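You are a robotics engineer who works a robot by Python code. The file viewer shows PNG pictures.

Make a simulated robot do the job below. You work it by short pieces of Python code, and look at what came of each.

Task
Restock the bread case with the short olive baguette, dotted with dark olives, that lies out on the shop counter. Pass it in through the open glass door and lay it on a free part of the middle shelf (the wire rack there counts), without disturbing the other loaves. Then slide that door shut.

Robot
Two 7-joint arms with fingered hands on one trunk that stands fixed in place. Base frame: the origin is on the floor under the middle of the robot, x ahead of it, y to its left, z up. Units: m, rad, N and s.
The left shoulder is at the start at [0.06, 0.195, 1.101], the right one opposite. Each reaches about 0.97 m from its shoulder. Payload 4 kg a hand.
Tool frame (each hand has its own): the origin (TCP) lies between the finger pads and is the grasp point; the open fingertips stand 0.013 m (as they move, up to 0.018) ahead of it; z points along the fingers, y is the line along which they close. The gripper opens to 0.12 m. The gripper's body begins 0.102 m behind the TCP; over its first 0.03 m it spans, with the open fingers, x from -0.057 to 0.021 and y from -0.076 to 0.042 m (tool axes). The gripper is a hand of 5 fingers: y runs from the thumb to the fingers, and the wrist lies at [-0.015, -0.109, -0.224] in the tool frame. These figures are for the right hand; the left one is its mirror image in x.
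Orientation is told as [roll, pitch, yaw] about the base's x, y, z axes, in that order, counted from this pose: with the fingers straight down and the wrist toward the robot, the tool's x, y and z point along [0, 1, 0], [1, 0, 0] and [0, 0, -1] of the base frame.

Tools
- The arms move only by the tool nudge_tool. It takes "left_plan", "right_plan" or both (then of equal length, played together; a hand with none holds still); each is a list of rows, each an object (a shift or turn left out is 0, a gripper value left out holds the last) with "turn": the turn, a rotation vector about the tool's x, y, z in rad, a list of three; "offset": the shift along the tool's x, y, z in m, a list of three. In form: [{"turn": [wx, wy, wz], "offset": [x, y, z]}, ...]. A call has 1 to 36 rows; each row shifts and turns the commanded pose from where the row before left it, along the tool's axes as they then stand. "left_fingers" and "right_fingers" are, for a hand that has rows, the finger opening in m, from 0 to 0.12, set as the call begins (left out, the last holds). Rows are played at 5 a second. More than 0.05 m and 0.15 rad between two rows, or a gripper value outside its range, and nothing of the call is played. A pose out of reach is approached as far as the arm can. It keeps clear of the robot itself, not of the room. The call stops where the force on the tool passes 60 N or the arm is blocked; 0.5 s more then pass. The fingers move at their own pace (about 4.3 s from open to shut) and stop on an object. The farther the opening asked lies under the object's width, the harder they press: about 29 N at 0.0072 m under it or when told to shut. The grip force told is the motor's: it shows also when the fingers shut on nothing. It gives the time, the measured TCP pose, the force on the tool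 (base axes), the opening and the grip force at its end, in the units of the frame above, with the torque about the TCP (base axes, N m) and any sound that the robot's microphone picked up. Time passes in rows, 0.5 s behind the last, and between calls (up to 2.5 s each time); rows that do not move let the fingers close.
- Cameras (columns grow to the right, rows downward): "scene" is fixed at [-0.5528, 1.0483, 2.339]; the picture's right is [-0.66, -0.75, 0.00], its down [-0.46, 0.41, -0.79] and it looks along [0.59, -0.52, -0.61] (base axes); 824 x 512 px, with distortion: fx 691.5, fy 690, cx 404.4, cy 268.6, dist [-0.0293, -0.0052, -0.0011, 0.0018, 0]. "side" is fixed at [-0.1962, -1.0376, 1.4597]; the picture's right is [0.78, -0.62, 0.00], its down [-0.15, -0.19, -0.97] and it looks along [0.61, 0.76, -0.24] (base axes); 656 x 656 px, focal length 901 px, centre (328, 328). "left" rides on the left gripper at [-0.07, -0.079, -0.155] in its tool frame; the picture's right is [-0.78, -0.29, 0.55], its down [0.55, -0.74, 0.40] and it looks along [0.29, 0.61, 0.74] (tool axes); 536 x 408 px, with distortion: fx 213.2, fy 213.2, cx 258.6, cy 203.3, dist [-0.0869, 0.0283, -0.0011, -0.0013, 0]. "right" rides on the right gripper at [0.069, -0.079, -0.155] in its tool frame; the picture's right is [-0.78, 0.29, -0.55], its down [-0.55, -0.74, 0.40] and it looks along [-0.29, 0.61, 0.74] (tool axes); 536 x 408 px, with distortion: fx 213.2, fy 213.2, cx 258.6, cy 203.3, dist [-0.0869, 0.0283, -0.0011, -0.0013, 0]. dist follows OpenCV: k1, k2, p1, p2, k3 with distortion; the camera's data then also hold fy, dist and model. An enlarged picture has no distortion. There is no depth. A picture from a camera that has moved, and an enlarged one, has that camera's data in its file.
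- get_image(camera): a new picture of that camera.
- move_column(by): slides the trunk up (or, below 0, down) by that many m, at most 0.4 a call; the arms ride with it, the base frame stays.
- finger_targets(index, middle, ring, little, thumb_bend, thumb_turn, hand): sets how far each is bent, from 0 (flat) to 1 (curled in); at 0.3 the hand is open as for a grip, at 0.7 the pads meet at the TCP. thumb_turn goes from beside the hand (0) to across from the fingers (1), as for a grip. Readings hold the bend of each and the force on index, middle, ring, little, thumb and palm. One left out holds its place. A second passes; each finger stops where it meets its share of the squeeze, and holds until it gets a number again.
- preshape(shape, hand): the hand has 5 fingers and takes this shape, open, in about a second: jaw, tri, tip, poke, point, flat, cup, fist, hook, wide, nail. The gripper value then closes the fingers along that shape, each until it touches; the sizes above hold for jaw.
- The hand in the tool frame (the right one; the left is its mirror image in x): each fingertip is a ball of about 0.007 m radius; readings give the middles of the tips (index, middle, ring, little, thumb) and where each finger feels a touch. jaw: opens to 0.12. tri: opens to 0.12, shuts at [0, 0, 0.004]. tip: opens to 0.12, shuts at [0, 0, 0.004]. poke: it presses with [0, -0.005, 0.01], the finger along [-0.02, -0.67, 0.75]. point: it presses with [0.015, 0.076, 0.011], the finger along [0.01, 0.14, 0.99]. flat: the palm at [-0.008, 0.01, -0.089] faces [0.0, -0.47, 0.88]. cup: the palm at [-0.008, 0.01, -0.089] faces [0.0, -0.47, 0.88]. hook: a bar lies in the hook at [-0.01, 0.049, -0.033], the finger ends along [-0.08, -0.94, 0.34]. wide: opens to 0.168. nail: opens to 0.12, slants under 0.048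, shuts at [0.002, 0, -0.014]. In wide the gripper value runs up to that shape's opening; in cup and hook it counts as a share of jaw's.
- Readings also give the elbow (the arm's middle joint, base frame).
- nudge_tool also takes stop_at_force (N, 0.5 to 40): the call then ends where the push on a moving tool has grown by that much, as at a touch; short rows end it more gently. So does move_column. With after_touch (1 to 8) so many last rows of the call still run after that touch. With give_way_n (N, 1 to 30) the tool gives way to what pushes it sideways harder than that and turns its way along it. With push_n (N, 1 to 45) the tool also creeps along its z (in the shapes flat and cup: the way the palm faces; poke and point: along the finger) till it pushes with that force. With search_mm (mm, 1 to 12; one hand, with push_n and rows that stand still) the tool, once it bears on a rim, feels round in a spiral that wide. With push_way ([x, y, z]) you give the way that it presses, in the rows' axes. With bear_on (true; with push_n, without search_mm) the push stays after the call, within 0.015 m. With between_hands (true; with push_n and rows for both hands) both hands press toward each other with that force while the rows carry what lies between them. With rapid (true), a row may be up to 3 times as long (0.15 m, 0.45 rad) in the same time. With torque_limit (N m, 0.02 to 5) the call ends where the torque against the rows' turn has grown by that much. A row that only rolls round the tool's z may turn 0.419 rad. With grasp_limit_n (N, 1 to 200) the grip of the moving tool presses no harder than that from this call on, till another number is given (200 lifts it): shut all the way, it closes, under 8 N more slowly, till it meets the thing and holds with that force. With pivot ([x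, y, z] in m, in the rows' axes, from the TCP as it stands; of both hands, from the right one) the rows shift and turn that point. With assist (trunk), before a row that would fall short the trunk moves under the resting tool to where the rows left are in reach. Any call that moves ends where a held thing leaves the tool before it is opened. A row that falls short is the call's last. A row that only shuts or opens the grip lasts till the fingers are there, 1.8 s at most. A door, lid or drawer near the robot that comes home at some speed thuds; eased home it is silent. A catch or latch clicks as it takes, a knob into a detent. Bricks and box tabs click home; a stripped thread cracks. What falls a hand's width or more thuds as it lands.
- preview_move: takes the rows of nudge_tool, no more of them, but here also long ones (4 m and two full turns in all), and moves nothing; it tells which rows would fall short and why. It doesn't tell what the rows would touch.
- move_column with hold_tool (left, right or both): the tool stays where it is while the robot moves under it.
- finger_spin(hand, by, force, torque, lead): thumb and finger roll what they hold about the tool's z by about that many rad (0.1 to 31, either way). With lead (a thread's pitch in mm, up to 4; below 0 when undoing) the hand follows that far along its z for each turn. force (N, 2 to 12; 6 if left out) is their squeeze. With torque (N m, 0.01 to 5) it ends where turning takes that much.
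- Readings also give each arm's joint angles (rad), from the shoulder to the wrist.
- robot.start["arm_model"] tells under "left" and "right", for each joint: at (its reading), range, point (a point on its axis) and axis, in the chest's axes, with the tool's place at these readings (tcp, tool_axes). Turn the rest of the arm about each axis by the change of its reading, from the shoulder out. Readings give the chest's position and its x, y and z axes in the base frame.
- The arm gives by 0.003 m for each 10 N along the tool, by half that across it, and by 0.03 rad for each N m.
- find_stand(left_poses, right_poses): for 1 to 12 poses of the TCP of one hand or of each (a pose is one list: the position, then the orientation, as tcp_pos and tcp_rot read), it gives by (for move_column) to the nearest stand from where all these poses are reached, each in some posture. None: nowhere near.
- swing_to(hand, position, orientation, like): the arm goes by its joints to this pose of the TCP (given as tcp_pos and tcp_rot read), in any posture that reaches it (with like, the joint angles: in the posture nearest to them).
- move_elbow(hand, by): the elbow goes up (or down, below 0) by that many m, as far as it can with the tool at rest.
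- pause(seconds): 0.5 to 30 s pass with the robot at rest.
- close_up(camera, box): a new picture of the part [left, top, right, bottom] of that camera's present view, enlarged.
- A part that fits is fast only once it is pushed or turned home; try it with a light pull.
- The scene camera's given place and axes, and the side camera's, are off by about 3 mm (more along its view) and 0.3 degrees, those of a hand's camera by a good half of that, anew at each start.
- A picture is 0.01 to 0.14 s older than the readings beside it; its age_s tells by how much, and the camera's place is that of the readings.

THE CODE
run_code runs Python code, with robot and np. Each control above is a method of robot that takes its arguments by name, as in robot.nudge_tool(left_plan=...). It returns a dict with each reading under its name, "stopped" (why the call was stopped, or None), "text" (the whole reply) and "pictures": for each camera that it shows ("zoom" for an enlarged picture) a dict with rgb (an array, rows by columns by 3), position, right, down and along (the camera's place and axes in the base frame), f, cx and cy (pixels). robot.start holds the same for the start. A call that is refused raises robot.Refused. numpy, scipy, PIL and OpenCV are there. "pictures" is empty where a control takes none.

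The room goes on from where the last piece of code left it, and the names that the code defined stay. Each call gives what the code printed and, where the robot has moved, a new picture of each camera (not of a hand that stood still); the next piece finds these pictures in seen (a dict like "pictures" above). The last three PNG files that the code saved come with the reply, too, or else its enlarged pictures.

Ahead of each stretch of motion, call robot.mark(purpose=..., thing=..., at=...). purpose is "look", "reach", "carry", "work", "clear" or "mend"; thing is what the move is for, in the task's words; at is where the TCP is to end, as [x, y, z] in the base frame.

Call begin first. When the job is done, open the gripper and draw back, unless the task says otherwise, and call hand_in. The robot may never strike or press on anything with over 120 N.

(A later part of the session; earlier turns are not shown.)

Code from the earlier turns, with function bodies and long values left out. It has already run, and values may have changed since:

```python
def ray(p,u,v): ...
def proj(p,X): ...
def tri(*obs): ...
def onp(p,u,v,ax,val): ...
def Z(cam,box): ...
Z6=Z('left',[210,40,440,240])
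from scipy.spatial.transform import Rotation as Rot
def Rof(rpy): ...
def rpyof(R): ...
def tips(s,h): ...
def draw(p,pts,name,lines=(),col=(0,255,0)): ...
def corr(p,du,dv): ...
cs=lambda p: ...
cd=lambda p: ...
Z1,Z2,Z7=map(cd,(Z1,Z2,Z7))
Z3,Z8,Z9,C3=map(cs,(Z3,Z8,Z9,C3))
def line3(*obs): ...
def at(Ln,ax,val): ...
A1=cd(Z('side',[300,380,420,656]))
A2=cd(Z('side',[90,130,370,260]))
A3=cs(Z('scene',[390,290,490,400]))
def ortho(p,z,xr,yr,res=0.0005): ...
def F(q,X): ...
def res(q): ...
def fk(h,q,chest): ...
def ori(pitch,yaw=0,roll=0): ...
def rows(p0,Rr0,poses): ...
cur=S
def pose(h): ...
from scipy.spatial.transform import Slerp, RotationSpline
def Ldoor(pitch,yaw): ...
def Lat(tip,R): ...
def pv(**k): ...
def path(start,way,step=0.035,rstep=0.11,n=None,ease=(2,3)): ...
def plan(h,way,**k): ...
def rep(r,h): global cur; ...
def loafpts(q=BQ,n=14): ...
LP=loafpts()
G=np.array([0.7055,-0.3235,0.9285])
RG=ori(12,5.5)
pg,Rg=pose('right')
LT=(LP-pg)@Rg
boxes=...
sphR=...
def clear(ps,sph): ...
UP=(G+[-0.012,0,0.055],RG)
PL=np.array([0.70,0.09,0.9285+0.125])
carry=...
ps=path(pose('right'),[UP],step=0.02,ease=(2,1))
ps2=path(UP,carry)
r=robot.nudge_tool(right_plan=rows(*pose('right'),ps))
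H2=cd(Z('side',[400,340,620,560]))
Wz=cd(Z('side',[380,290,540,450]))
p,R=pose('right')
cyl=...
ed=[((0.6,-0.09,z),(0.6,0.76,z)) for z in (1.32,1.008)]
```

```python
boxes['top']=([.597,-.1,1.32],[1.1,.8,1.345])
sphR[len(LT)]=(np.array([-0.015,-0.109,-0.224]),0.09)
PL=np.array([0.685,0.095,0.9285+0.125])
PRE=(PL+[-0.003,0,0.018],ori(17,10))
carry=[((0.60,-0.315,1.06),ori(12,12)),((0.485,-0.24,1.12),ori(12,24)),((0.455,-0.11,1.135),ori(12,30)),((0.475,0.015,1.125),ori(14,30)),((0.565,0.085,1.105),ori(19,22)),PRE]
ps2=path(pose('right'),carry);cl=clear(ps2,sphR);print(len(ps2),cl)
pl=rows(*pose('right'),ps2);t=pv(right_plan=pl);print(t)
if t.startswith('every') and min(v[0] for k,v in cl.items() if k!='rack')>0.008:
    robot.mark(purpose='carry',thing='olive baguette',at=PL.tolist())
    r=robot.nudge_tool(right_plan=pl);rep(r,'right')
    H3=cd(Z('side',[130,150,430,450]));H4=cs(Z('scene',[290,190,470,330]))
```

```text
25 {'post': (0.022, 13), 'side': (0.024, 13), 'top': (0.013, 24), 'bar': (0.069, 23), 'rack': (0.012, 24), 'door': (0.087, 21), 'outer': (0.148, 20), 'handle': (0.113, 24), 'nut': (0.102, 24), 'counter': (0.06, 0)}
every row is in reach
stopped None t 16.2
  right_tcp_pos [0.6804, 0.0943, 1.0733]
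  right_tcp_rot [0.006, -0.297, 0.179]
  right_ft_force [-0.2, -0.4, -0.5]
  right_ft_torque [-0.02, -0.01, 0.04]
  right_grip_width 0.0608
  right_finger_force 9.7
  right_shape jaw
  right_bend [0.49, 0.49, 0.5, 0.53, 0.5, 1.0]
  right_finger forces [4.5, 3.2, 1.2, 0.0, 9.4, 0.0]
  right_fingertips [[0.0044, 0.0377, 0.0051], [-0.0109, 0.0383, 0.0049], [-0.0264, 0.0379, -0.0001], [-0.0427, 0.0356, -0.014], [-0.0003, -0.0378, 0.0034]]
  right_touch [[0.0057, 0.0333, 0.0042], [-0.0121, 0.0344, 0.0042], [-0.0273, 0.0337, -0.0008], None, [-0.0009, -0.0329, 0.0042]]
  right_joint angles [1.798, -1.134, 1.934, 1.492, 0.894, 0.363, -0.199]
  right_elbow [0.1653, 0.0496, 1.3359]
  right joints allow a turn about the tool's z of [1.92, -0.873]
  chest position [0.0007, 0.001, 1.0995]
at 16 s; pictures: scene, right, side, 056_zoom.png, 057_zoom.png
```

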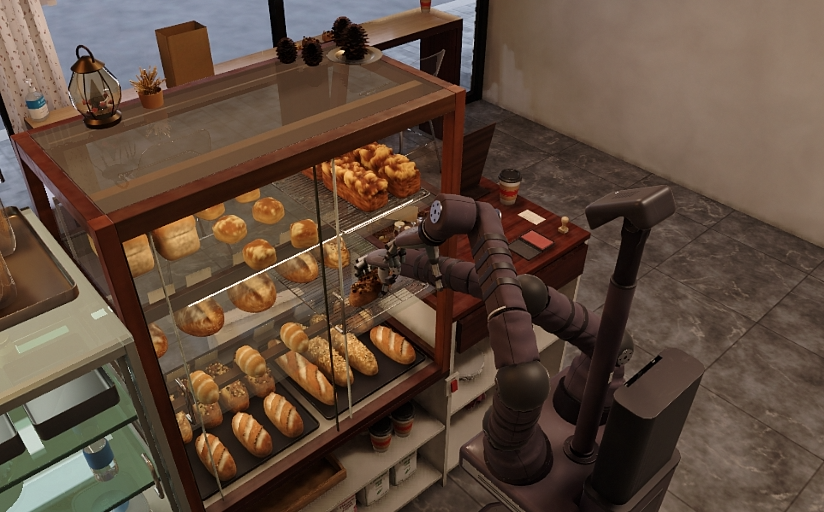

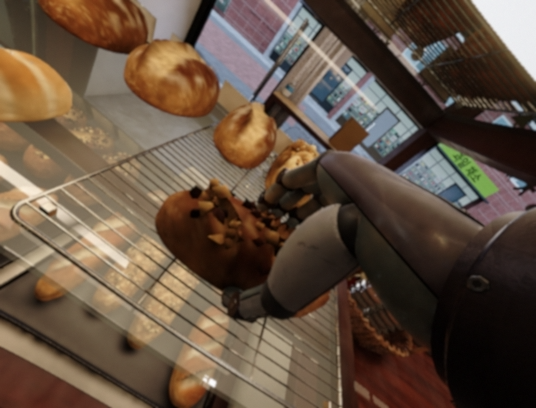

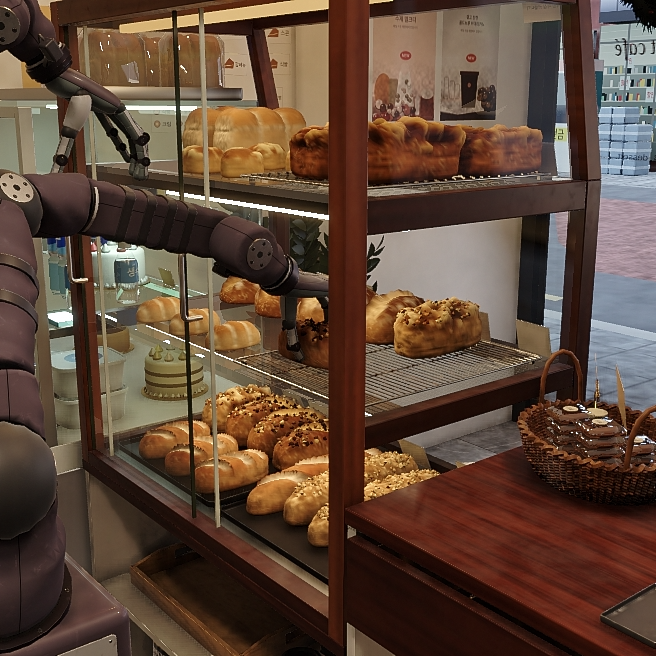

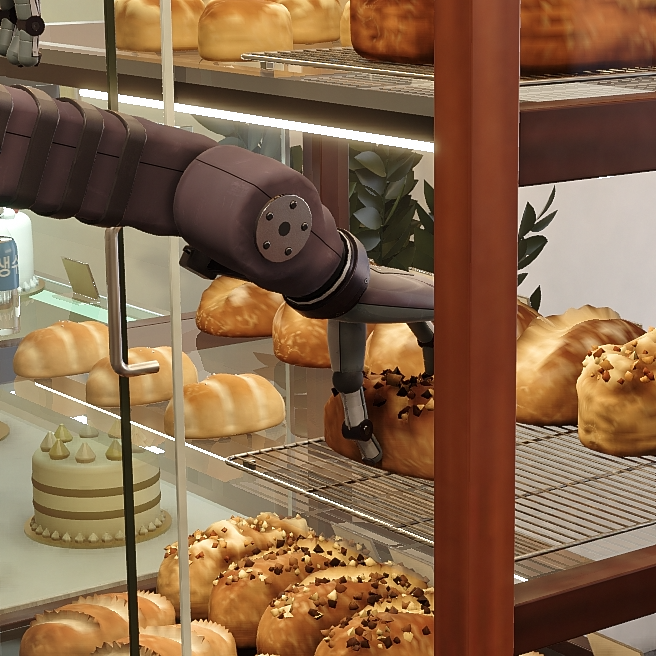

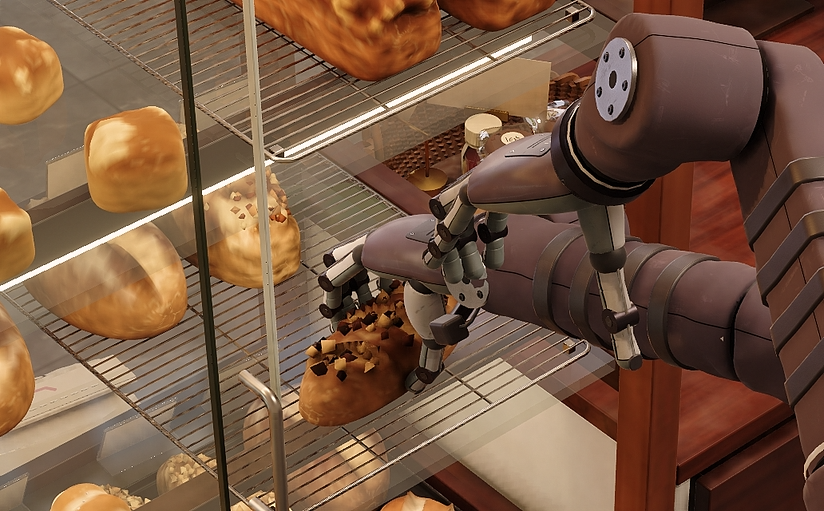

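```python
RP=ori(13.5,10)
ps=[(np.array([0.683,0.0945,1.067]),ori(15.7,10)),(np.array([0.686,0.095,1.061]),ori(14.4,10)),(np.array([0.688,0.095,1.057]),RP)]+[(np.array([0.688,0.095,z]),RP) for z in (1.055,1.053,1.051,1.049,1.047,1.045)]
robot.mark(purpose='carry',thing='olive baguette',at=[0.688,0.095,1.052])
r=robot.nudge_tool(right_plan=rows(*pose('right'),ps),stop_at_force=2.5);rep(r,'right')
H3=cd(Z('side',[230,270,370,410]));H4=Z('right',[120,150,350,360])
```

```text
stopped stopped in row 8 (right hand): the force on the tool changed by as much as was asked; the commanded pose now lies on the row's line, as far along as the tool got t 18.5
  right_tcp_pos [0.6872, 0.0956, 1.0534]
  right_tcp_rot [-0.004, -0.233, 0.175]
  right_ft_force [0.9, 0.0, -1.4]
  right_ft_torque [-0.01, 0.0, -0.02]
  right_grip_width 0.0608
  right_finger_force 10.0
  right_shape jaw
  right_bend [0.49, 0.49, 0.49, 0.53, 0.5, 1.0]
  right_finger forces [4.8, 3.6, 0.9, 0.0, 9.4, 0.0]
  right_fingertips [[0.0044, 0.0377, 0.0051], [-0.0109, 0.0383, 0.0049], [-0.0275, 0.0389, -0.0004], [-0.0427, 0.0356, -0.014], [-0.0003, -0.0378, 0.0034]]
  right_touch [[0.005, 0.0332, 0.0036], [-0.0099, 0.0345, 0.0044], [-0.028, 0.0332, -0.0004], None, [-0.0004, -0.0325, 0.0043]]
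  right_joint angles [1.847, -1.185, 1.943, 1.428, 0.874, 0.433, -0.154]
  right_elbow [0.1816, 0.0555, 1.3195]
  right joints allow a turn about the tool's z of [1.745, -1.396]
  chest position [0.0008, 0.0011, 1.0995]
  stopped in row 8 (right hand) the force on the tool changed by as much as was asked; the commanded pose now lies on the row's line, as far along as the tool got
at 18 s; pictures: scene, right, side, 060_zoom.png, 061_zoom.png
```

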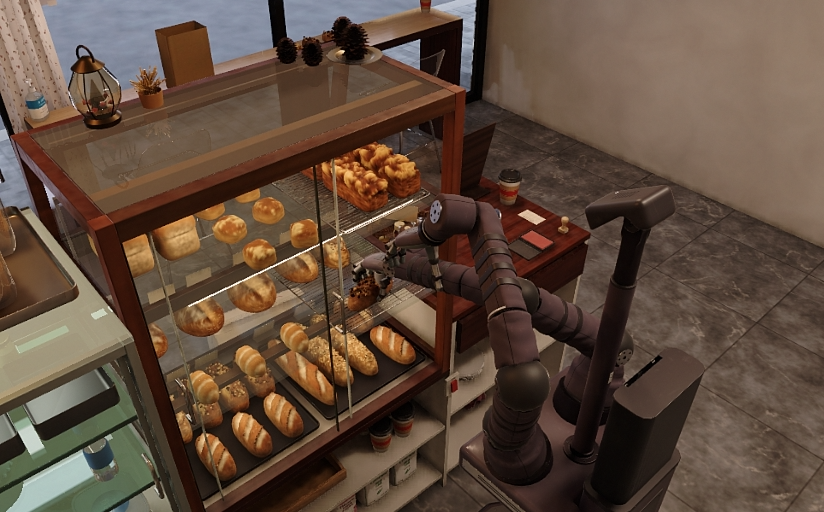

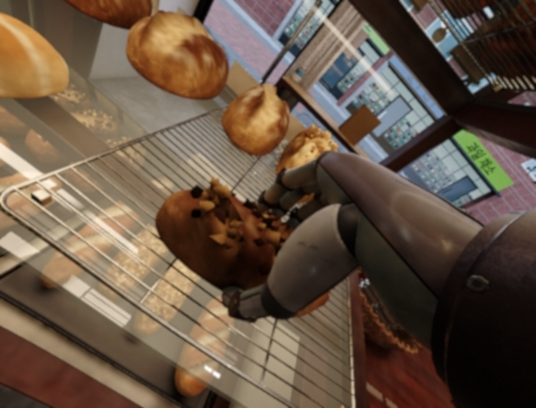

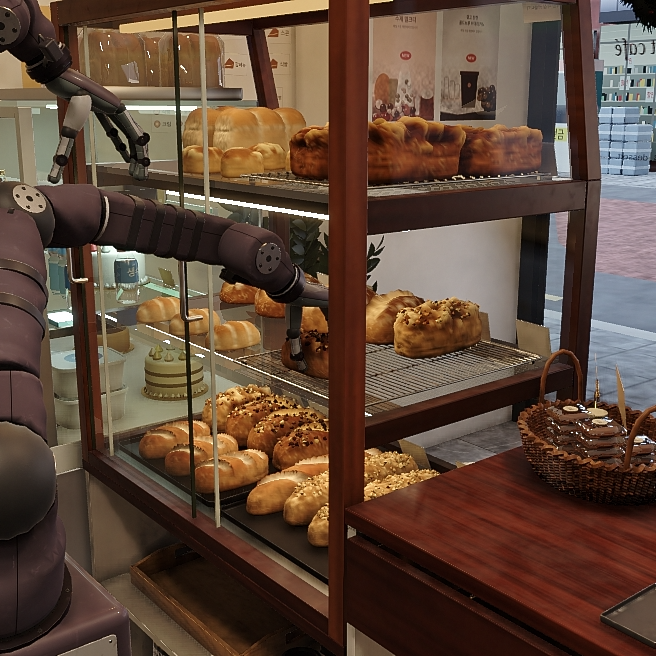

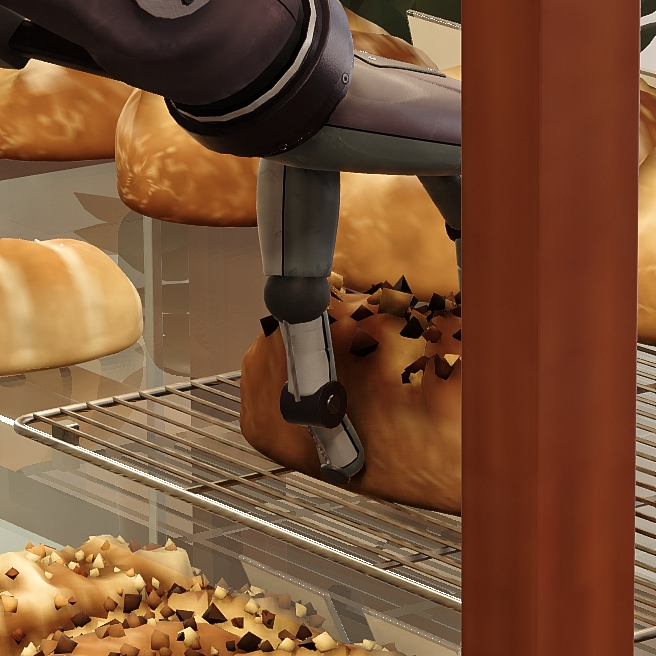

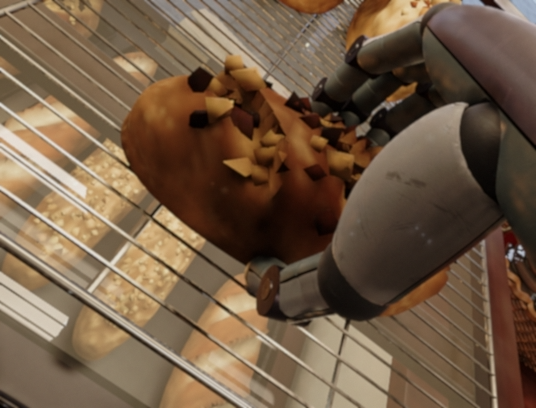

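```python
robot.mark(purpose='clear',thing='olive baguette',at=[0.45,-0.30,1.2])
r=robot.nudge_tool(right_plan=[{}],right_fingers=0.105);rep(r,'right')
p,R=pose('right');LW=p+LT@R.T
boxes['loaf']=(LW.min(0).tolist(),LW.max(0).tolist());print(boxes['loaf'])
sphE=[(np.array(c),r_) for c,r_ in [([-0.015,-0.109,-0.224],.09),([-0.015,-0.067,-0.168],.045),([0.069,-0.079,-0.155],.03),([0.006,0.068,-0.04],.015),([-0.043,0.068,-0.04],.015),([-0.015,0,-0.1],.04)]]+[(np.array(c),.009) for c in r['right_fingertips']]
out=[((0.682,0.095,1.09),ori(22,10)),((0.655,0.09,1.122),ori(27,12)),((0.54,0.065,1.15),ori(20,22)),((0.465,-0.02,1.17),ori(13,28)),((0.45,-0.15,1.19),ori(10,22)),((0.46,-0.31,1.2),ori(5,5))]
psR=path(pose('right'),out);print(len(psR),clear(psR,sphE),clear(psR[4:],sphE)['loaf'])
print(pv(right_plan=rows(*pose('right'),psR)))
for pit,yw in [(20,-25),(15,-25),(10,-25),(15,-18),(25,-20)]:
    RL=Ldoor(pit,yw);p0=pose('left');rd=Lat((0.515,0.335,1.185),RL)
    lw=[p0]*3+[((0.40,0.23,1.32),Slerp([0,1],Rot.from_matrix([p0[1],RL]))(.33).as_matrix()),((0.44,0.26,1.26),Slerp([0,1],Rot.from_matrix([p0[1],RL]))(.66).as_matrix()),rd]+[Lat((0.56,y,1.17),RL) for y in (0.31,0.2,0.1,0,-0.055)]
    print(pit,yw,pv(right_plan=rows(*pose('right'),out+[out[-1]]*5),left_plan=rows(*p0,lw)))
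```

```text
stopped None t 19.7
  right_tcp_pos [0.6872, 0.0958, 1.0533]
  right_tcp_rot [-0.004, -0.234, 0.175]
  right_ft_force [0.0, -1.1, 0.4]
  right_mean force [-0.05, -0.13, 0.01]
  right_ft_torque [-0.01, -0.01, -0.02]
  right_grip_width 0.1056
  right_finger_force 0.1
  right_shape jaw
  right_bend [0.35, 0.35, 0.35, 0.36, 0.33, 0.98]
  right_finger forces [0.0, 0.0, 0.1, 0.0, 0.0, 0.1]
  right_fingertips [[0.0061, 0.0601, 0.0047], [-0.0108, 0.0606, 0.0051], [-0.0278, 0.0601, -0.0004], [-0.0431, 0.0624, -0.015], [0.0005, -0.0598, 0.0035]]
  right_joint angles [1.847, -1.185, 1.943, 1.428, 0.874, 0.431, -0.154]
  right_elbow [0.1816, 0.0555, 1.3195]
  right joints allow a turn about the tool's z of [1.745, -1.396]
  chest position [0.0007, 0.001, 1.0995]
([0.6488272420176358, 0.00296368697226633, 1.0214345889960135], [0.7281112825912096, 0.17707561719629067, 1.0930643844242371])
21 {'post': (0.018, 12), 'side': (0.02, 12), 'top': (0.011, 0), 'bar': (0.053, 2), 'rack': (0.008, 0), 'door': (0.089, 0), 'outer': (0.147, 0), 'handle': (0.111, 0), 'nut': (0.087, 0), 'counter': (0.251, 0), 'loaf': (0.004, 1)} (0.055, 0)
every row is in reach
20 -25 every row is in reach
15 -25 every row is in reach
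10 -25 left hand would fall short: row 6, 7, 9, 10, 11 (row 6: joint 4 at its end (1 is at the shoulder); short by 0.012 m and 0.087 rad; the last pose is in reach with the trunk moved by 0.05 m; with assist the robot looks for a place from which the rows are in reach)
15 -18 every row is in reach
25 -20 every row is in reach
at 20 s; pictures: scene, right, side
```

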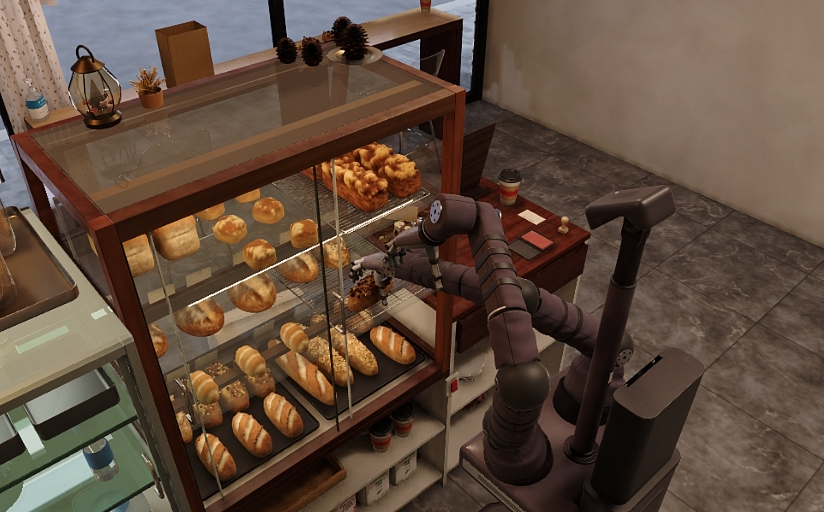

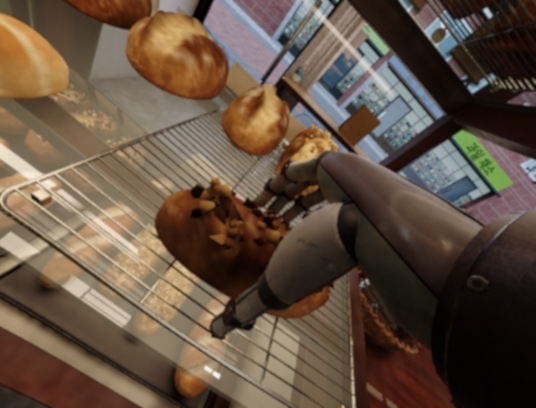

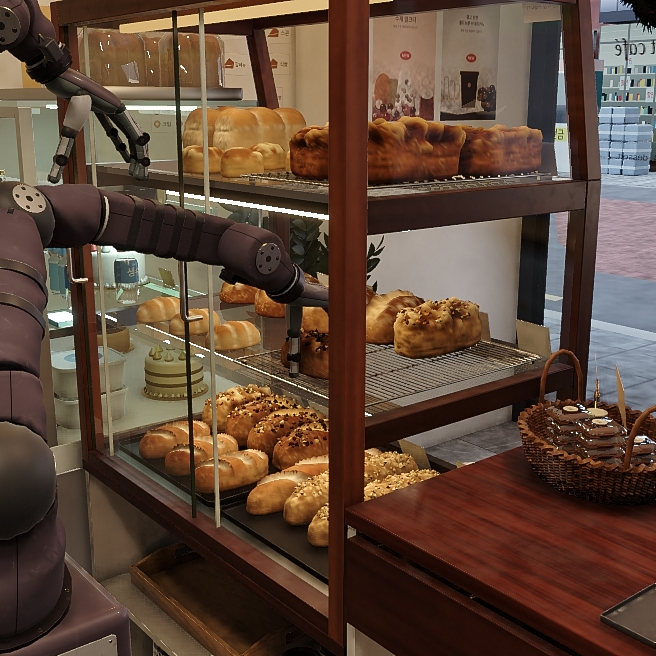

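```python
out=[((0.682,0.095,1.088),ori(22,10)),((0.652,0.09,1.115),ori(26,12)),((0.535,0.07,1.14),ori(20,22)),((0.458,-0.015,1.16),ori(13,28)),((0.445,-0.15,1.17),ori(10,24)),((0.46,-0.34,1.17),ori(5,12))]
psR=path(pose('right'),out);cl=clear(psR,sphE);print(len(psR),cl,clear(psR[3:],sphE)['loaf'])
pl=rows(*pose('right'),psR);t=pv(right_plan=pl);print(t)
if t.startswith('every'):
    robot.mark(purpose='clear',thing='olive baguette',at=list(out[-1][0]))
    r=robot.nudge_tool(right_plan=pl);rep(r,'right')
    H4=cs(Z('scene',[290,220,450,340]))
```

```text
22 {'post': (0.023, 12), 'side': (0.025, 12), 'top': (0.011, 0), 'bar': (0.056, 2), 'rack': (0.008, 0), 'door': (0.089, 0), 'outer': (0.147, 0), 'handle': (0.111, 0), 'nut': (0.087, 0), 'counter': (0.25, 0), 'loaf': (0.004, 1)} (0.039, 0)
every row is in reach
stopped None t 25.3
  right_tcp_pos [0.4581, -0.3424, 1.1675]
  right_tcp_rot [0.007, -0.089, 0.21]
  right_ft_force [0.8, 0.6, -0.7]
  right_ft_torque [-0.04, 0.0, -0.02]
  right_grip_width 0.1056
  right_finger_force 0.1
  right_shape jaw
  right_bend [0.35, 0.35, 0.35, 0.35, 0.33, 0.98]
  right_finger forces [0.1, 0.0, 0.0, 0.0, 0.0, 0.1]
  right_fingertips [[0.0061, 0.0601, 0.0047], [-0.0108, 0.0606, 0.0051], [-0.0278, 0.0601, -0.0004], [-0.043, 0.0634, -0.0146], [0.0005, -0.0598, 0.0035]]
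  right_joint angles [0.93, -0.356, 0.644, 1.97, 0.368, 0.747, -0.752]
  right_elbow [0.0192, -0.2277, 1.451]
  right joints allow a turn about the tool's z of [3.142, -2.443]
  chest position [0.0006, 0.0003, 1.1015]
at 25 s; pictures: scene, right, side, 073_zoom.png
```

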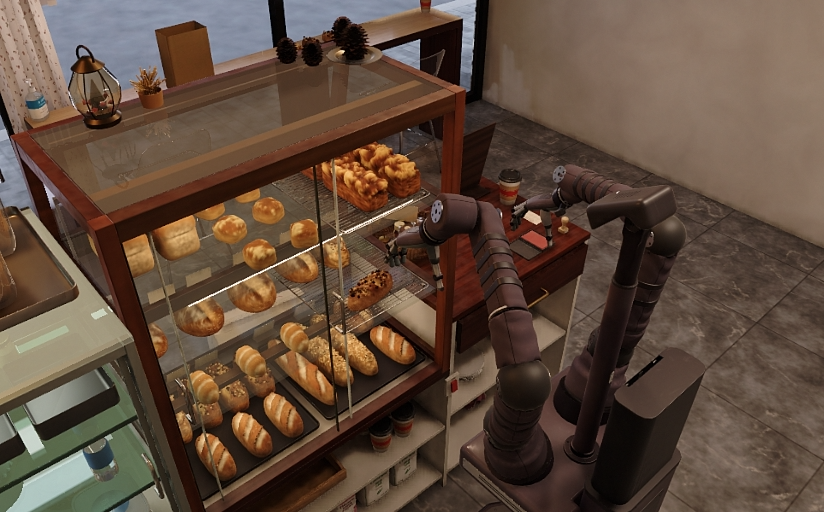

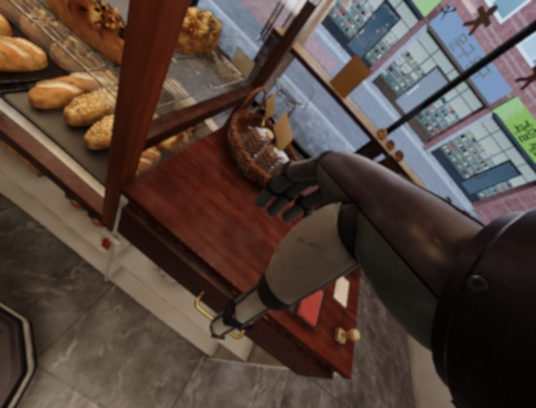

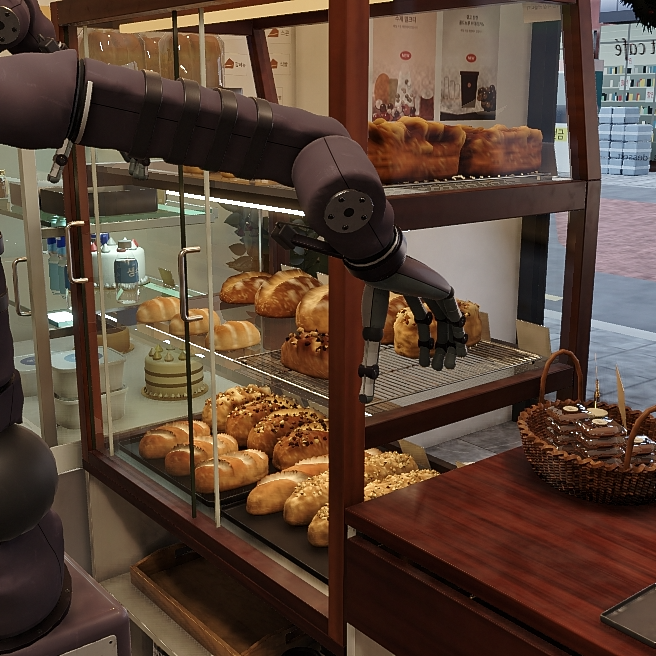

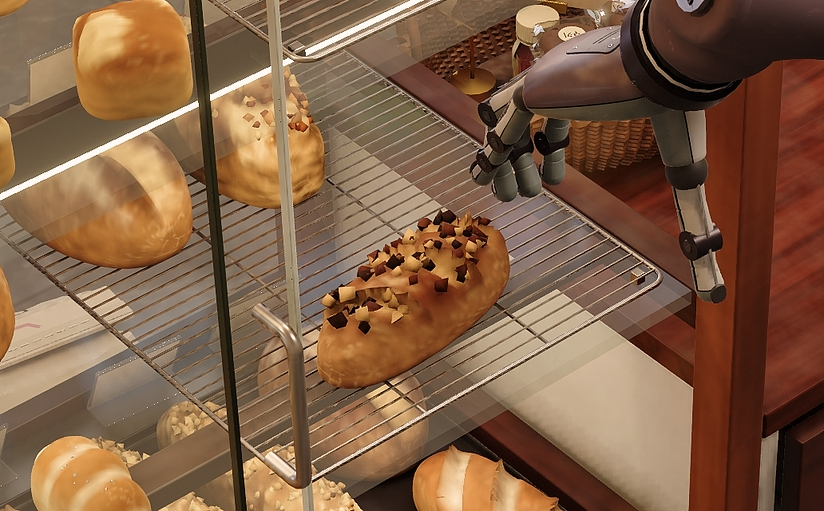

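```python
RL=Ldoor(20,-20);p0=pose('left')
rd=Lat((0.528,0.320,1.183),RL)
sphL=[(np.array(c),r_) for c,r_ in [([0.015,-0.109,-0.224],.09),([0.015,-0.067,-0.168],.045),([-0.069,-0.079,-0.155],.03),([-0.006,0.072,-0.04],.015),([0.043,0.072,-0.04],.015)]]+[(np.array(c),.008) for c in cur['left_fingertips']]
psL=path(p0,[rd],rstep=0.125);print(len(psL),clear(psL,sphL))
push=[Lat((0.56,y,1.172),RL) for y in (0.31,0.25,0.2,0.15,0.1,0.05,0,-0.06)]+[Lat((0.50,-0.01,1.2),RL)]
t=pv(left_plan=rows(*p0,psL+push));print(t)
if t.startswith('every'):
    robot.mark(purpose='reach',thing='glass door handle',at=push[0][0].tolist())
    r=robot.nudge_tool(left_plan=rows(*p0,psL));rep(r,'left')
    D1=cd(Z('side',[110,220,240,350]));D2=cs(Z('scene',[310,240,420,310]));D3=Z('left',[150,120,290,230])
    hl=[((0.586,0.2905,1.2165),(0.5505,0.2905,1.2165)),((0.5505,0.2905,1.2165),(0.5505,0.2905,1.097)),((0.586,0.2905,1.097),(0.5505,0.2905,1.097)),((0.572,0.324,1.0),(0.572,0.324,1.3)),((0.586,0.2635,1.0),(0.586,0.2635,1.3))]
    for i,D in enumerate((D1,D2,D3)): draw(D,tips(cur,'left'),f'd{i}.png',lines=hl)
```

```text
16 {'post': (0.288, 15), 'side': (0.289, 15), 'top': (0.105, 8), 'bar': (0.162, 11), 'rack': (0.144, 15), 'door': (0.046, 15), 'outer': (0.032, 15), 'handle': (0.019, 12), 'nut': (0.33, 15), 'counter': (0.43, 15), 'loaf': (0.185, 15)}
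every row is in reach
stopped None t 29.1
  left_tcp_pos [0.5005, 0.2606, 1.1793]
  left_tcp_rot [-1.219, 0.001, 1.222]
  left_ft_force [0.5, 0.7, -0.3]
  left_ft_torque [0.0, 0.05, -0.01]
  left_grip_width 0.1195
  left_finger_force 0.0
  left_shape jaw
  left_bend [0.3, 0.3, 0.3, 0.3, 0.3, 0.97]
  left_finger forces [0.0, 0.1, 0.0, 0.0, 0.1, 0.0]
  left_fingertips [[-0.0053, 0.0671, 0.0046], [0.0111, 0.0672, 0.0052], [0.0276, 0.0685, 0.0002], [0.0431, 0.0693, -0.0178], [0.0002, -0.067, 0.0014]]
  left_joint angles [1.016, -0.653, 1.052, 2.557, 0.564, -0.368, 1.1]
  left_elbow [-0.0173, 0.1205, 1.4387]
  left joints allow a turn about the tool's z of [0.0, -0.175]
  chest position [0.0008, -0.0, 1.1012]
at 29 s; pictures: scene, left, side, d0.png, d1.png, d2.png
```

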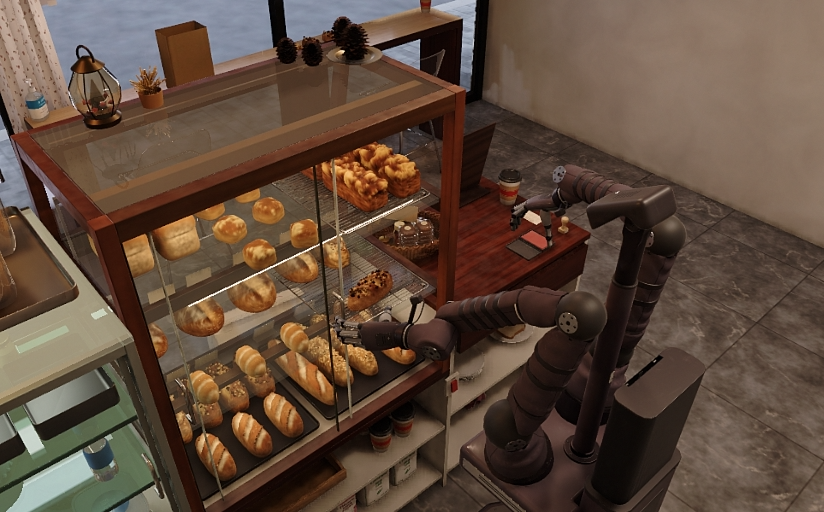

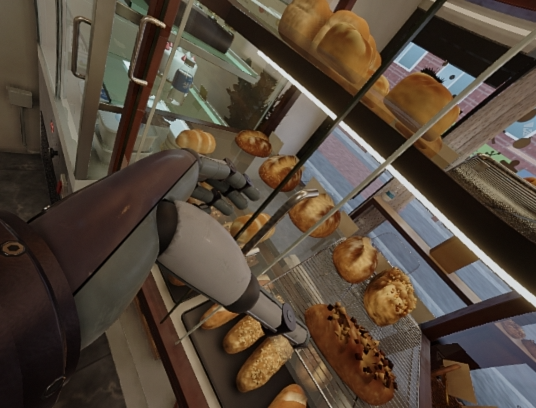

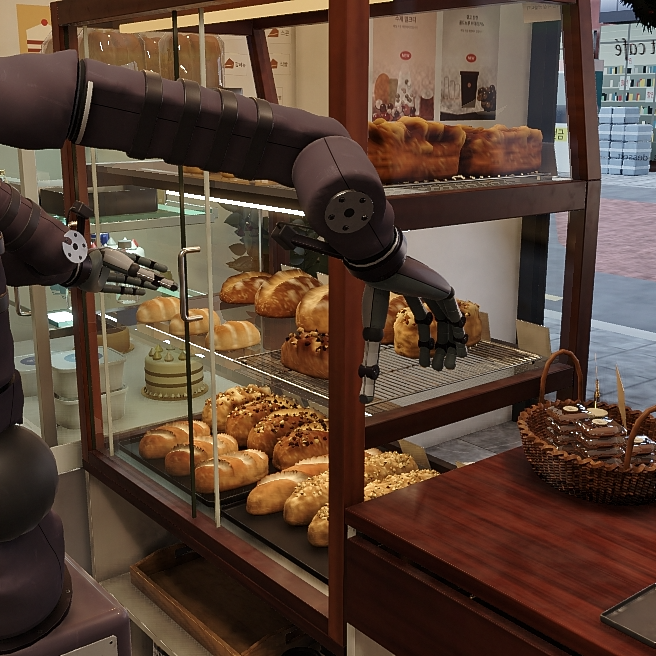

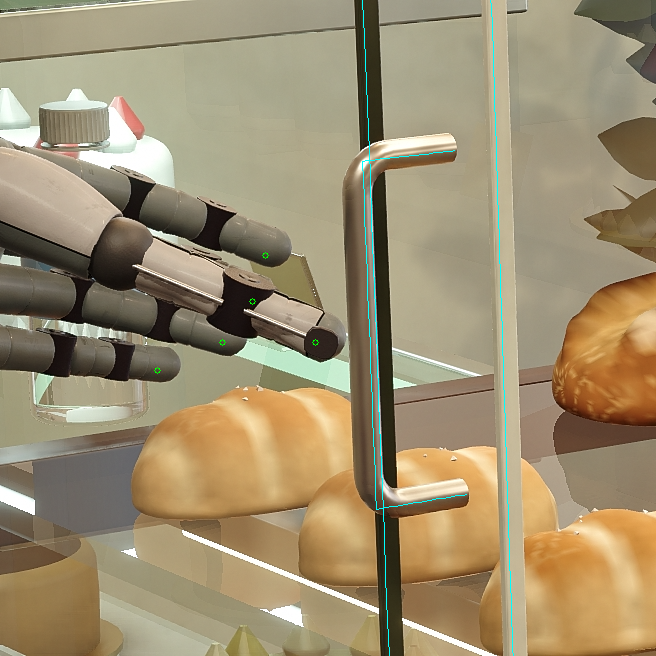

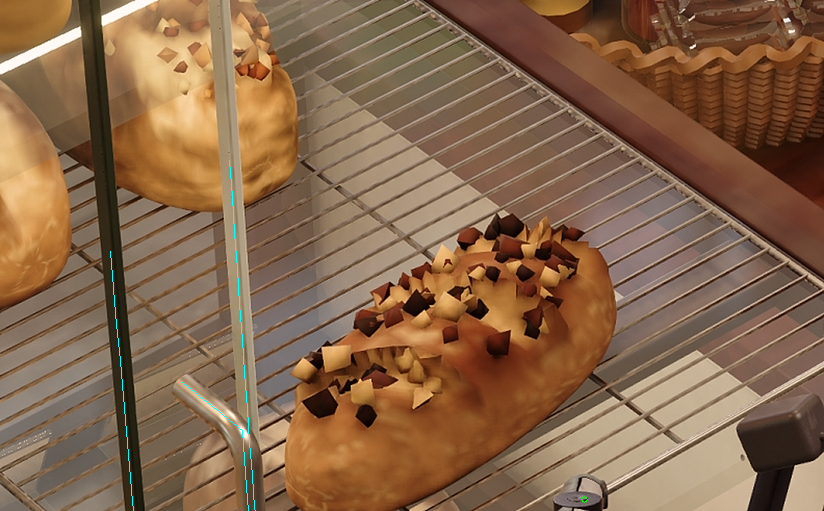

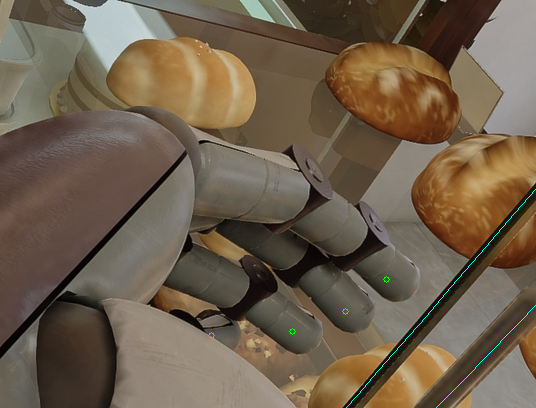

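```python
IN=Lat((0.558,0.309,1.172),RL);END=Lat((0.559,-0.052,1.172),RL)
robot.mark(purpose='reach',thing='glass door handle',at=IN[0].tolist())
r=robot.nudge_tool(left_plan=rows(*pose('left'),[Lat((0.539,0.318,1.178),RL),Lat((0.551,0.314,1.174),RL),IN]));rep(r,'left')
if r['stopped'] is None and max(r['left_finger forces'])<3:
    robot.mark(purpose='work',thing='glass door',at=END[0].tolist())
    r=robot.nudge_tool(left_plan=rows(*pose('left'),[Lat((x,y,1.172),RL) for x,y in ((0.559,0.304),(0.560,0.299),(0.561,0.294),(0.562,0.287),(0.562,0.279),(0.562,0.271))]));rep(r,'left')
print(tips(cur,'left').round(4))
D1=cd(Z('side',[120,220,250,350]));D3=Z('left',[170,130,310,240])
```

```text
stopped None t 30.3
  left_tcp_pos [0.5284, 0.2487, 1.1689]
  left_tcp_rot [-1.221, 0.001, 1.221]
  left_ft_force [0.4, -0.6, 0.1]
  left_ft_torque [0.0, 0.02, 0.0]
  left_grip_width 0.1195
  left_finger_force 0.0
  left_shape jaw
  left_bend [0.3, 0.3, 0.3, 0.3, 0.3, 0.97]
  left_finger forces [0.0, 0.0, 0.0, 0.0, 0.0, 0.1]
  left_fingertips [[-0.0053, 0.0671, 0.0046], [0.0111, 0.0672, 0.0052], [0.0276, 0.0685, 0.0002], [0.0431, 0.0693, -0.0178], [0.0002, -0.067, 0.0014]]
  left_joint angles [1.157, -0.592, 1.223, 2.494, 0.644, -0.428, 1.051]
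  left_elbow [0.0175, 0.1258, 1.4439]
  left joints allow a turn about the tool's z of [0.175, -0.175]
  chest position [0.0009, -0.0001, 1.1012]
stopped None t 32.2
  left_tcp_pos [0.5324, 0.2106, 1.1685]
  left_tcp_rot [-1.222, -0.003, 1.225]
  left_ft_force [-0.1, 2.7, 1.0]
  left_ft_torque [0.05, 0.02, 0.07]
  left_grip_width 0.1195
  left_finger_force 0.1
  left_shape jaw
  left_bend [0.3, 0.3, 0.3, 0.3, 0.29, 0.97]
  left_finger forces [1.4, 0.9, 0.7, 0.1, 0.0, 0.1]
  left_fingertips [[-0.0053, 0.0671, 0.0046], [0.0111, 0.0672, 0.0052], [0.0276, 0.0685, 0.0002], [0.0431, 0.0693, -0.0178], [0.0002, -0.067, 0.0014]]
  left_touch [[-0.0076, 0.0627, -0.007], [0.0119, 0.0623, 0.0025], [0.0265, 0.0619, 0.0024], None, None]
  left_joint angles [1.211, -0.703, 1.36, 2.464, 0.777, -0.386, 1.061]
  left_elbow [0.0162, 0.0822, 1.4338]
  left joints allow a turn about the tool's z of [0.349, 0.0]
  chest position [0.0009, 0.0002, 1.1011]
[[0.5609 0.2716 1.1721]
 [0.5562 0.2735 1.1565]
 [0.5469 0.2783 1.1427]
 [0.5263 0.2866 1.1343]
 [0.5109 0.1471 1.1676]]
at 32 s; pictures: scene, left, side, 083_zoom.png, 084_zoom.png
```

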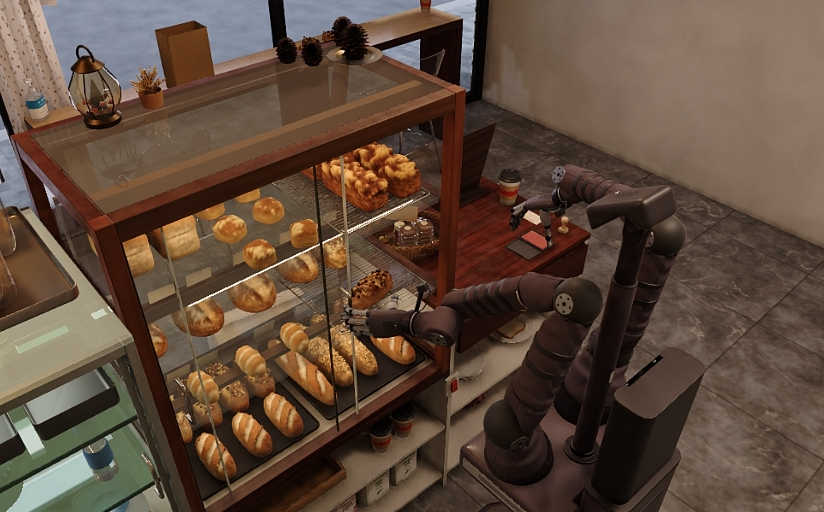

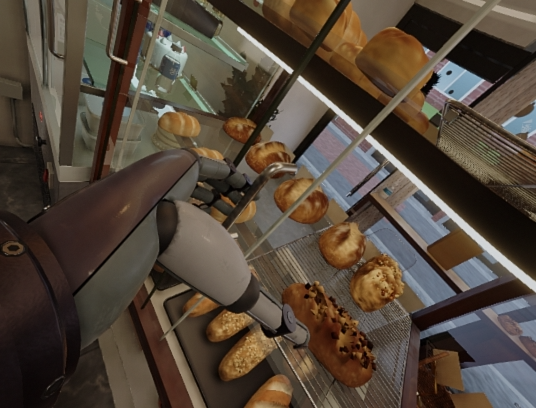

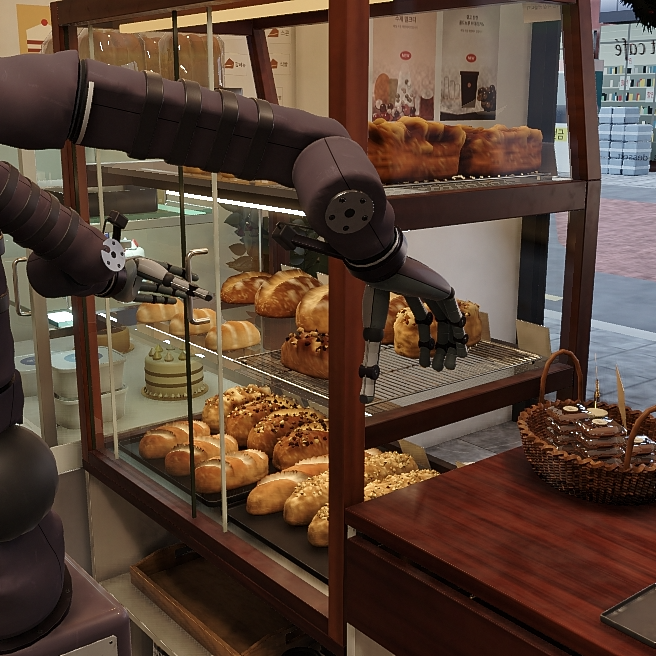

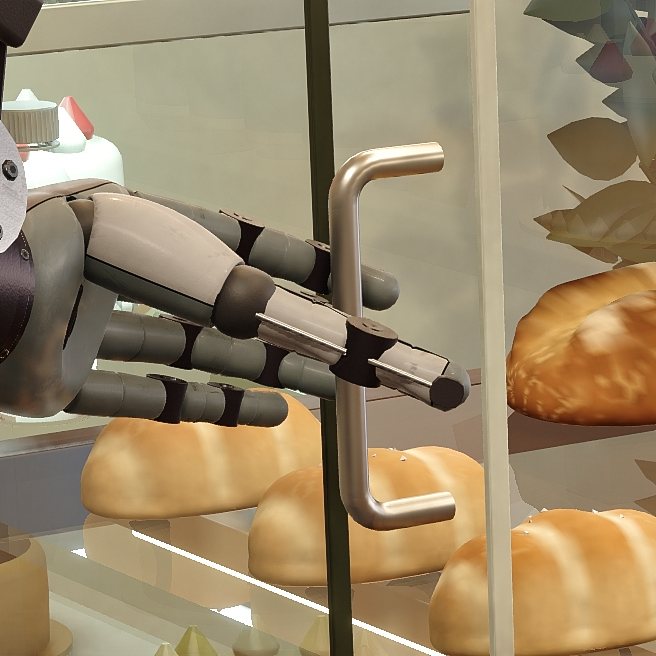

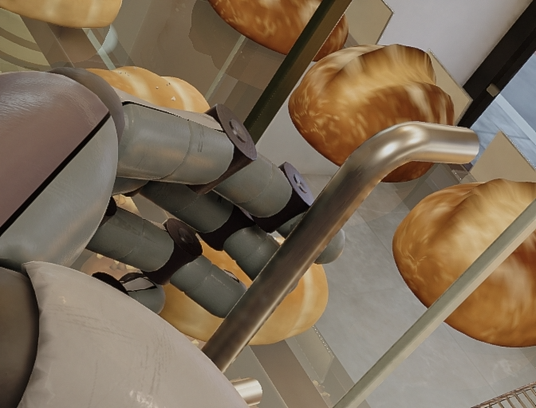

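```python
ps=path(pose('left'),[Lat((0.563,-0.034,1.172),RL)],step=0.02,ease=(3,4))
fin=[Lat((0.563,y,1.172),RL) for y in np.arange(-0.038,-0.0705,-0.004)]
t=pv(left_plan=rows(*pose('left'),ps+fin));print(len(ps),t)
if t.startswith('every'):
    robot.mark(purpose='work',thing='glass door',at=Lat((0.563,-0.055,1.172),RL)[0].tolist())
    r=robot.nudge_tool(left_plan=rows(*pose('left'),ps));rep(r,'left');print(tips(cur,'left').round(4))
    if r['stopped'] is None and abs(tips(cur,'left')[0,1]+0.034)<0.006 and r['left_ft_force'][1]<7:
        r=robot.nudge_tool(left_plan=rows(*pose('left'),fin),stop_at_force=6);rep(r,'left');print(tips(cur,'left').round(4))
    D2=cs(Z('scene',[290,230,490,440]));D3=Z('left',[170,90,400,300])
```

```text
19 every row is in reach
stopped None t 39.0
  left_tcp_pos [0.5337, -0.0948, 1.1695]
  left_tcp_rot [-1.224, -0.002, 1.224]
  left_ft_force [0.4, 3.6, 0.4]
  left_ft_torque [0.02, -0.04, 0.09]
  left_grip_width 0.1201
  left_finger_force 0.1
  left_shape jaw
  left_bend [0.3, 0.3, 0.3, 0.3, 0.29, 0.97]
  left_finger forces [2.1, 0.0, 1.3, 0.0, 0.0, 0.1]
  left_fingertips [[-0.0053, 0.0671, 0.0046], [0.0111, 0.0672, 0.0052], [0.0274, 0.068, -0.0001], [0.0431, 0.0693, -0.0178], [0.0005, -0.067, 0.0015]]
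  left_touch [[-0.0059, 0.0628, -0.0092], None, [0.0275, 0.0625, 0.0011], None, None]
  left_joint angles [-0.517, 0.548, 0.571, 1.923, 1.365, -1.567, 0.244]
  left_elbow [0.2312, 0.1775, 1.4081]
  left joints allow a turn about the tool's z of [3.491, -5.585]
  chest position [0.001, -0.0002, 1.0993]
[[ 0.5623 -0.0338  1.1731]
 [ 0.5576 -0.032   1.1574]
 [ 0.548  -0.0276  1.1439]
 [ 0.5278 -0.0189  1.1352]
 [ 0.5121 -0.1582  1.1684]]
stopped stopped in row 9 (left hand): the force on the tool changed by as much as was asked; the commanded pose now lies on the row's line, as far along as the tool got t 41.3
  left_tcp_pos [0.5351, -0.1182, 1.1683]
  left_tcp_rot [-1.219, -0.007, 1.229]
  left_ft_force [2.9, 7.2, 0.4]
  left_ft_torque [0.05, 0.01, -0.04]
  left_grip_width 0.119
  left_finger_force 0.1
  left_shape jaw
  left_bend [0.3, 0.3, 0.3, 0.3, 0.29, 0.97]
  left_finger forces [3.8, 0.2, 3.6, 0.0, 0.0, 0.0]
  left_fingertips [[-0.006, 0.0672, 0.0043], [0.0111, 0.0672, 0.0052], [0.0283, 0.0678, -0.0003], [0.0431, 0.0693, -0.0178], [0.0005, -0.067, 0.0015]]
  left_touch [[-0.0063, 0.0638, -0.0101], None, [0.0277, 0.0633, 0.0008], None, None]
  left_joint angles [-0.539, 0.614, 0.59, 1.854, 1.358, -1.614, 0.223]
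  left_elbow [0.2471, 0.1627, 1.4015]
  left joints allow a turn about the tool's z of [3.491, -5.585]
  chest position [0.0013, 0.0001, 1.0996]
  heard thud
  stopped in row 9 (left hand) the force on the tool changed by as much as was asked; the commanded pose now lies on the row's line, as far along as the tool got
[[ 0.5634 -0.057   1.1729]
 [ 0.5586 -0.0552  1.1566]
 [ 0.5484 -0.0508  1.1423]
 [ 0.5287 -0.0421  1.1345]
 [ 0.5138 -0.1817  1.1668]]
at 41 s; pictures: scene, left, side, 089_zoom.png, 090_zoom.png
```

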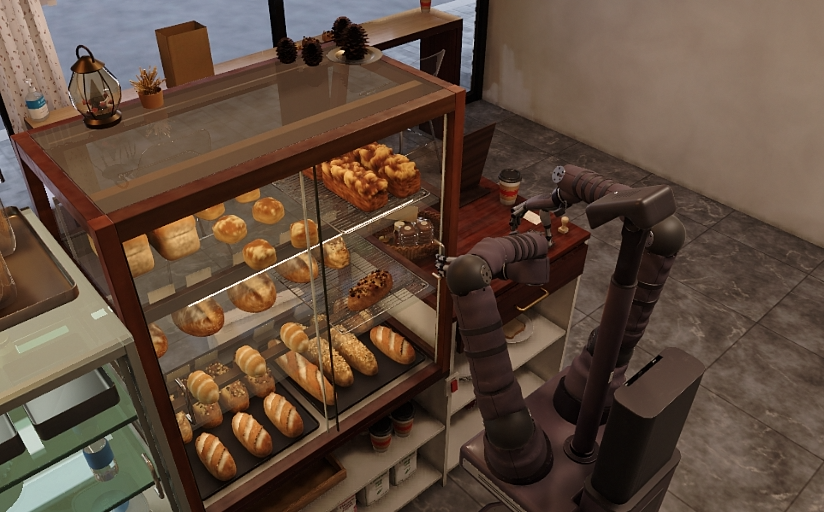

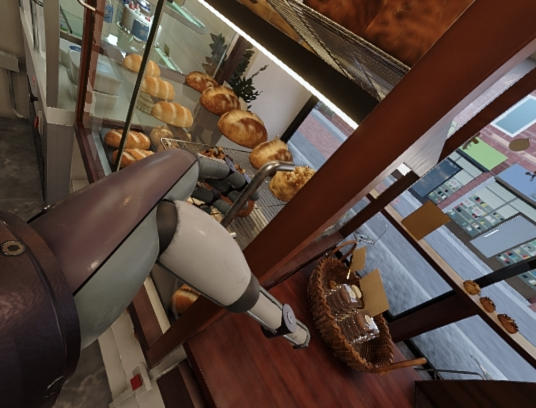

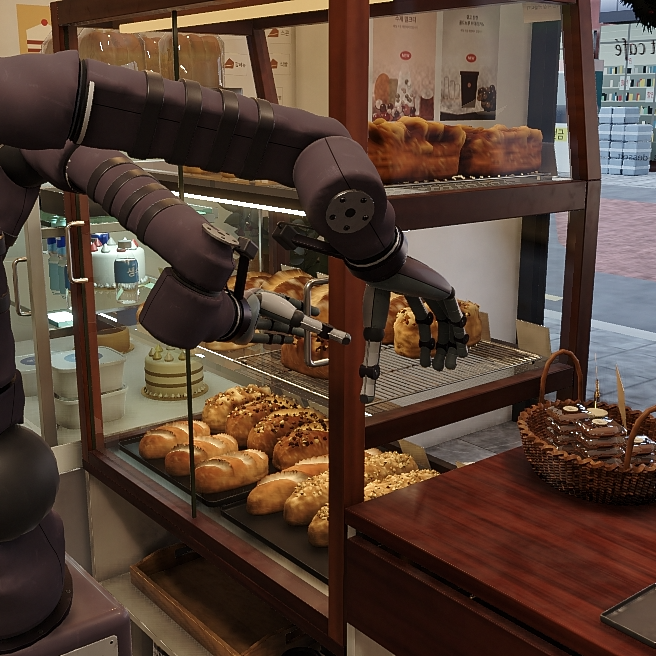

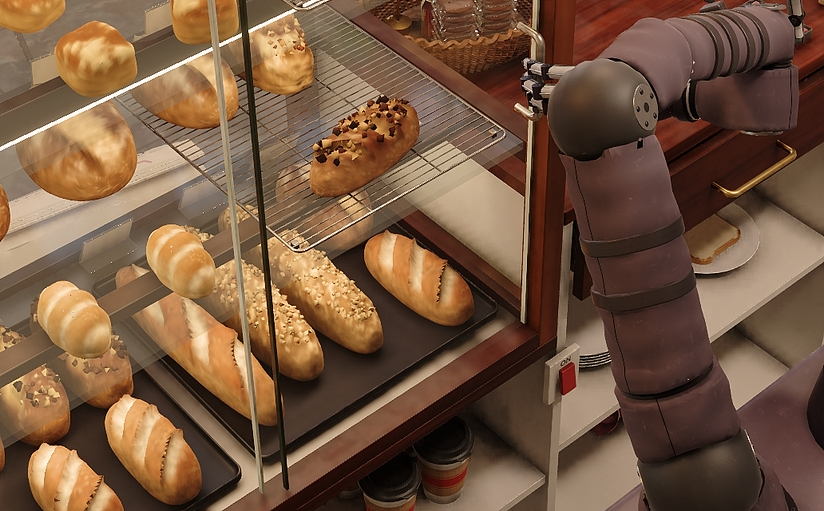

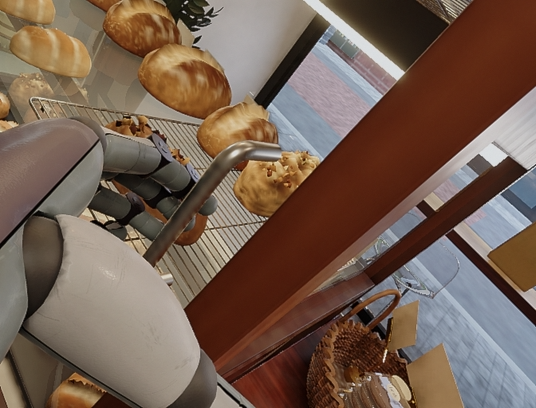

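```python
print('edges',onp(D2,523,321,2,0.71),onp(D2,262,492,2,0.71),onp(D2,286,488,2,0.71))
way=[Lat((0.560,-0.042,1.174),RL),Lat((0.53,-0.02,1.19),RL),Lat((0.45,0.05,1.25),Ldoor(28,-20))]
ps=path(pose('left'),way,step=0.028);print(clear(ps[2:],sphL)['post'])
pl=rows(*pose('left'),ps);t=pv(left_plan=pl);print(len(pl),t)
if t.startswith('every'):
    robot.mark(purpose='clear',thing='glass door',at=way[-1][0].tolist())
    r=robot.nudge_tool(left_plan=pl);rep(r,'left')
    E1=cs(Z('scene',[390,290,490,400]));E2=cs(Z('scene',[270,230,470,440]));E3=cs(Z('scene',[90,190,370,512]))
```

```text
edges [ 0.5874 -0.0882  0.71  ] [0.5861 0.3498 0.71  ] [0.5717 0.3241 0.71  ]
(0.066, 0)
9 every row is in reach
stopped None t 44.4
  left_tcp_pos [0.4195, -0.0105, 1.246]
  left_tcp_rot [-1.09, 0.01, 1.206]
  left_ft_force [0.6, 0.1, 0.2]
  left_ft_torque [-0.03, -0.03, -0.02]
  left_grip_width 0.1196
  left_finger_force 0.1
  left_shape jaw
  left_bend [0.3, 0.3, 0.3, 0.3, 0.29, 0.97]
  left_finger forces [0.0, 0.1, 0.0, 0.0, 0.0, 0.1]
  left_fingertips [[-0.006, 0.0654, 0.005], [0.0111, 0.0672, 0.0052], [0.0283, 0.0678, -0.0003], [0.0431, 0.0693, -0.0178], [0.0005, -0.067, 0.0015]]
  left_joint angles [-0.414, 0.002, 0.707, 2.124, 1.782, -1.436, -0.096]
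  left_elbow [0.0786, 0.2835, 1.4435]
  left joints allow a turn about the tool's z of [1.396, -1.745]
  chest position [0.0015, 0.0001, 1.1]
at 44 s; pictures: scene, left, side, 094_zoom.png, 095_zoom.png, 096_zoom.png
```

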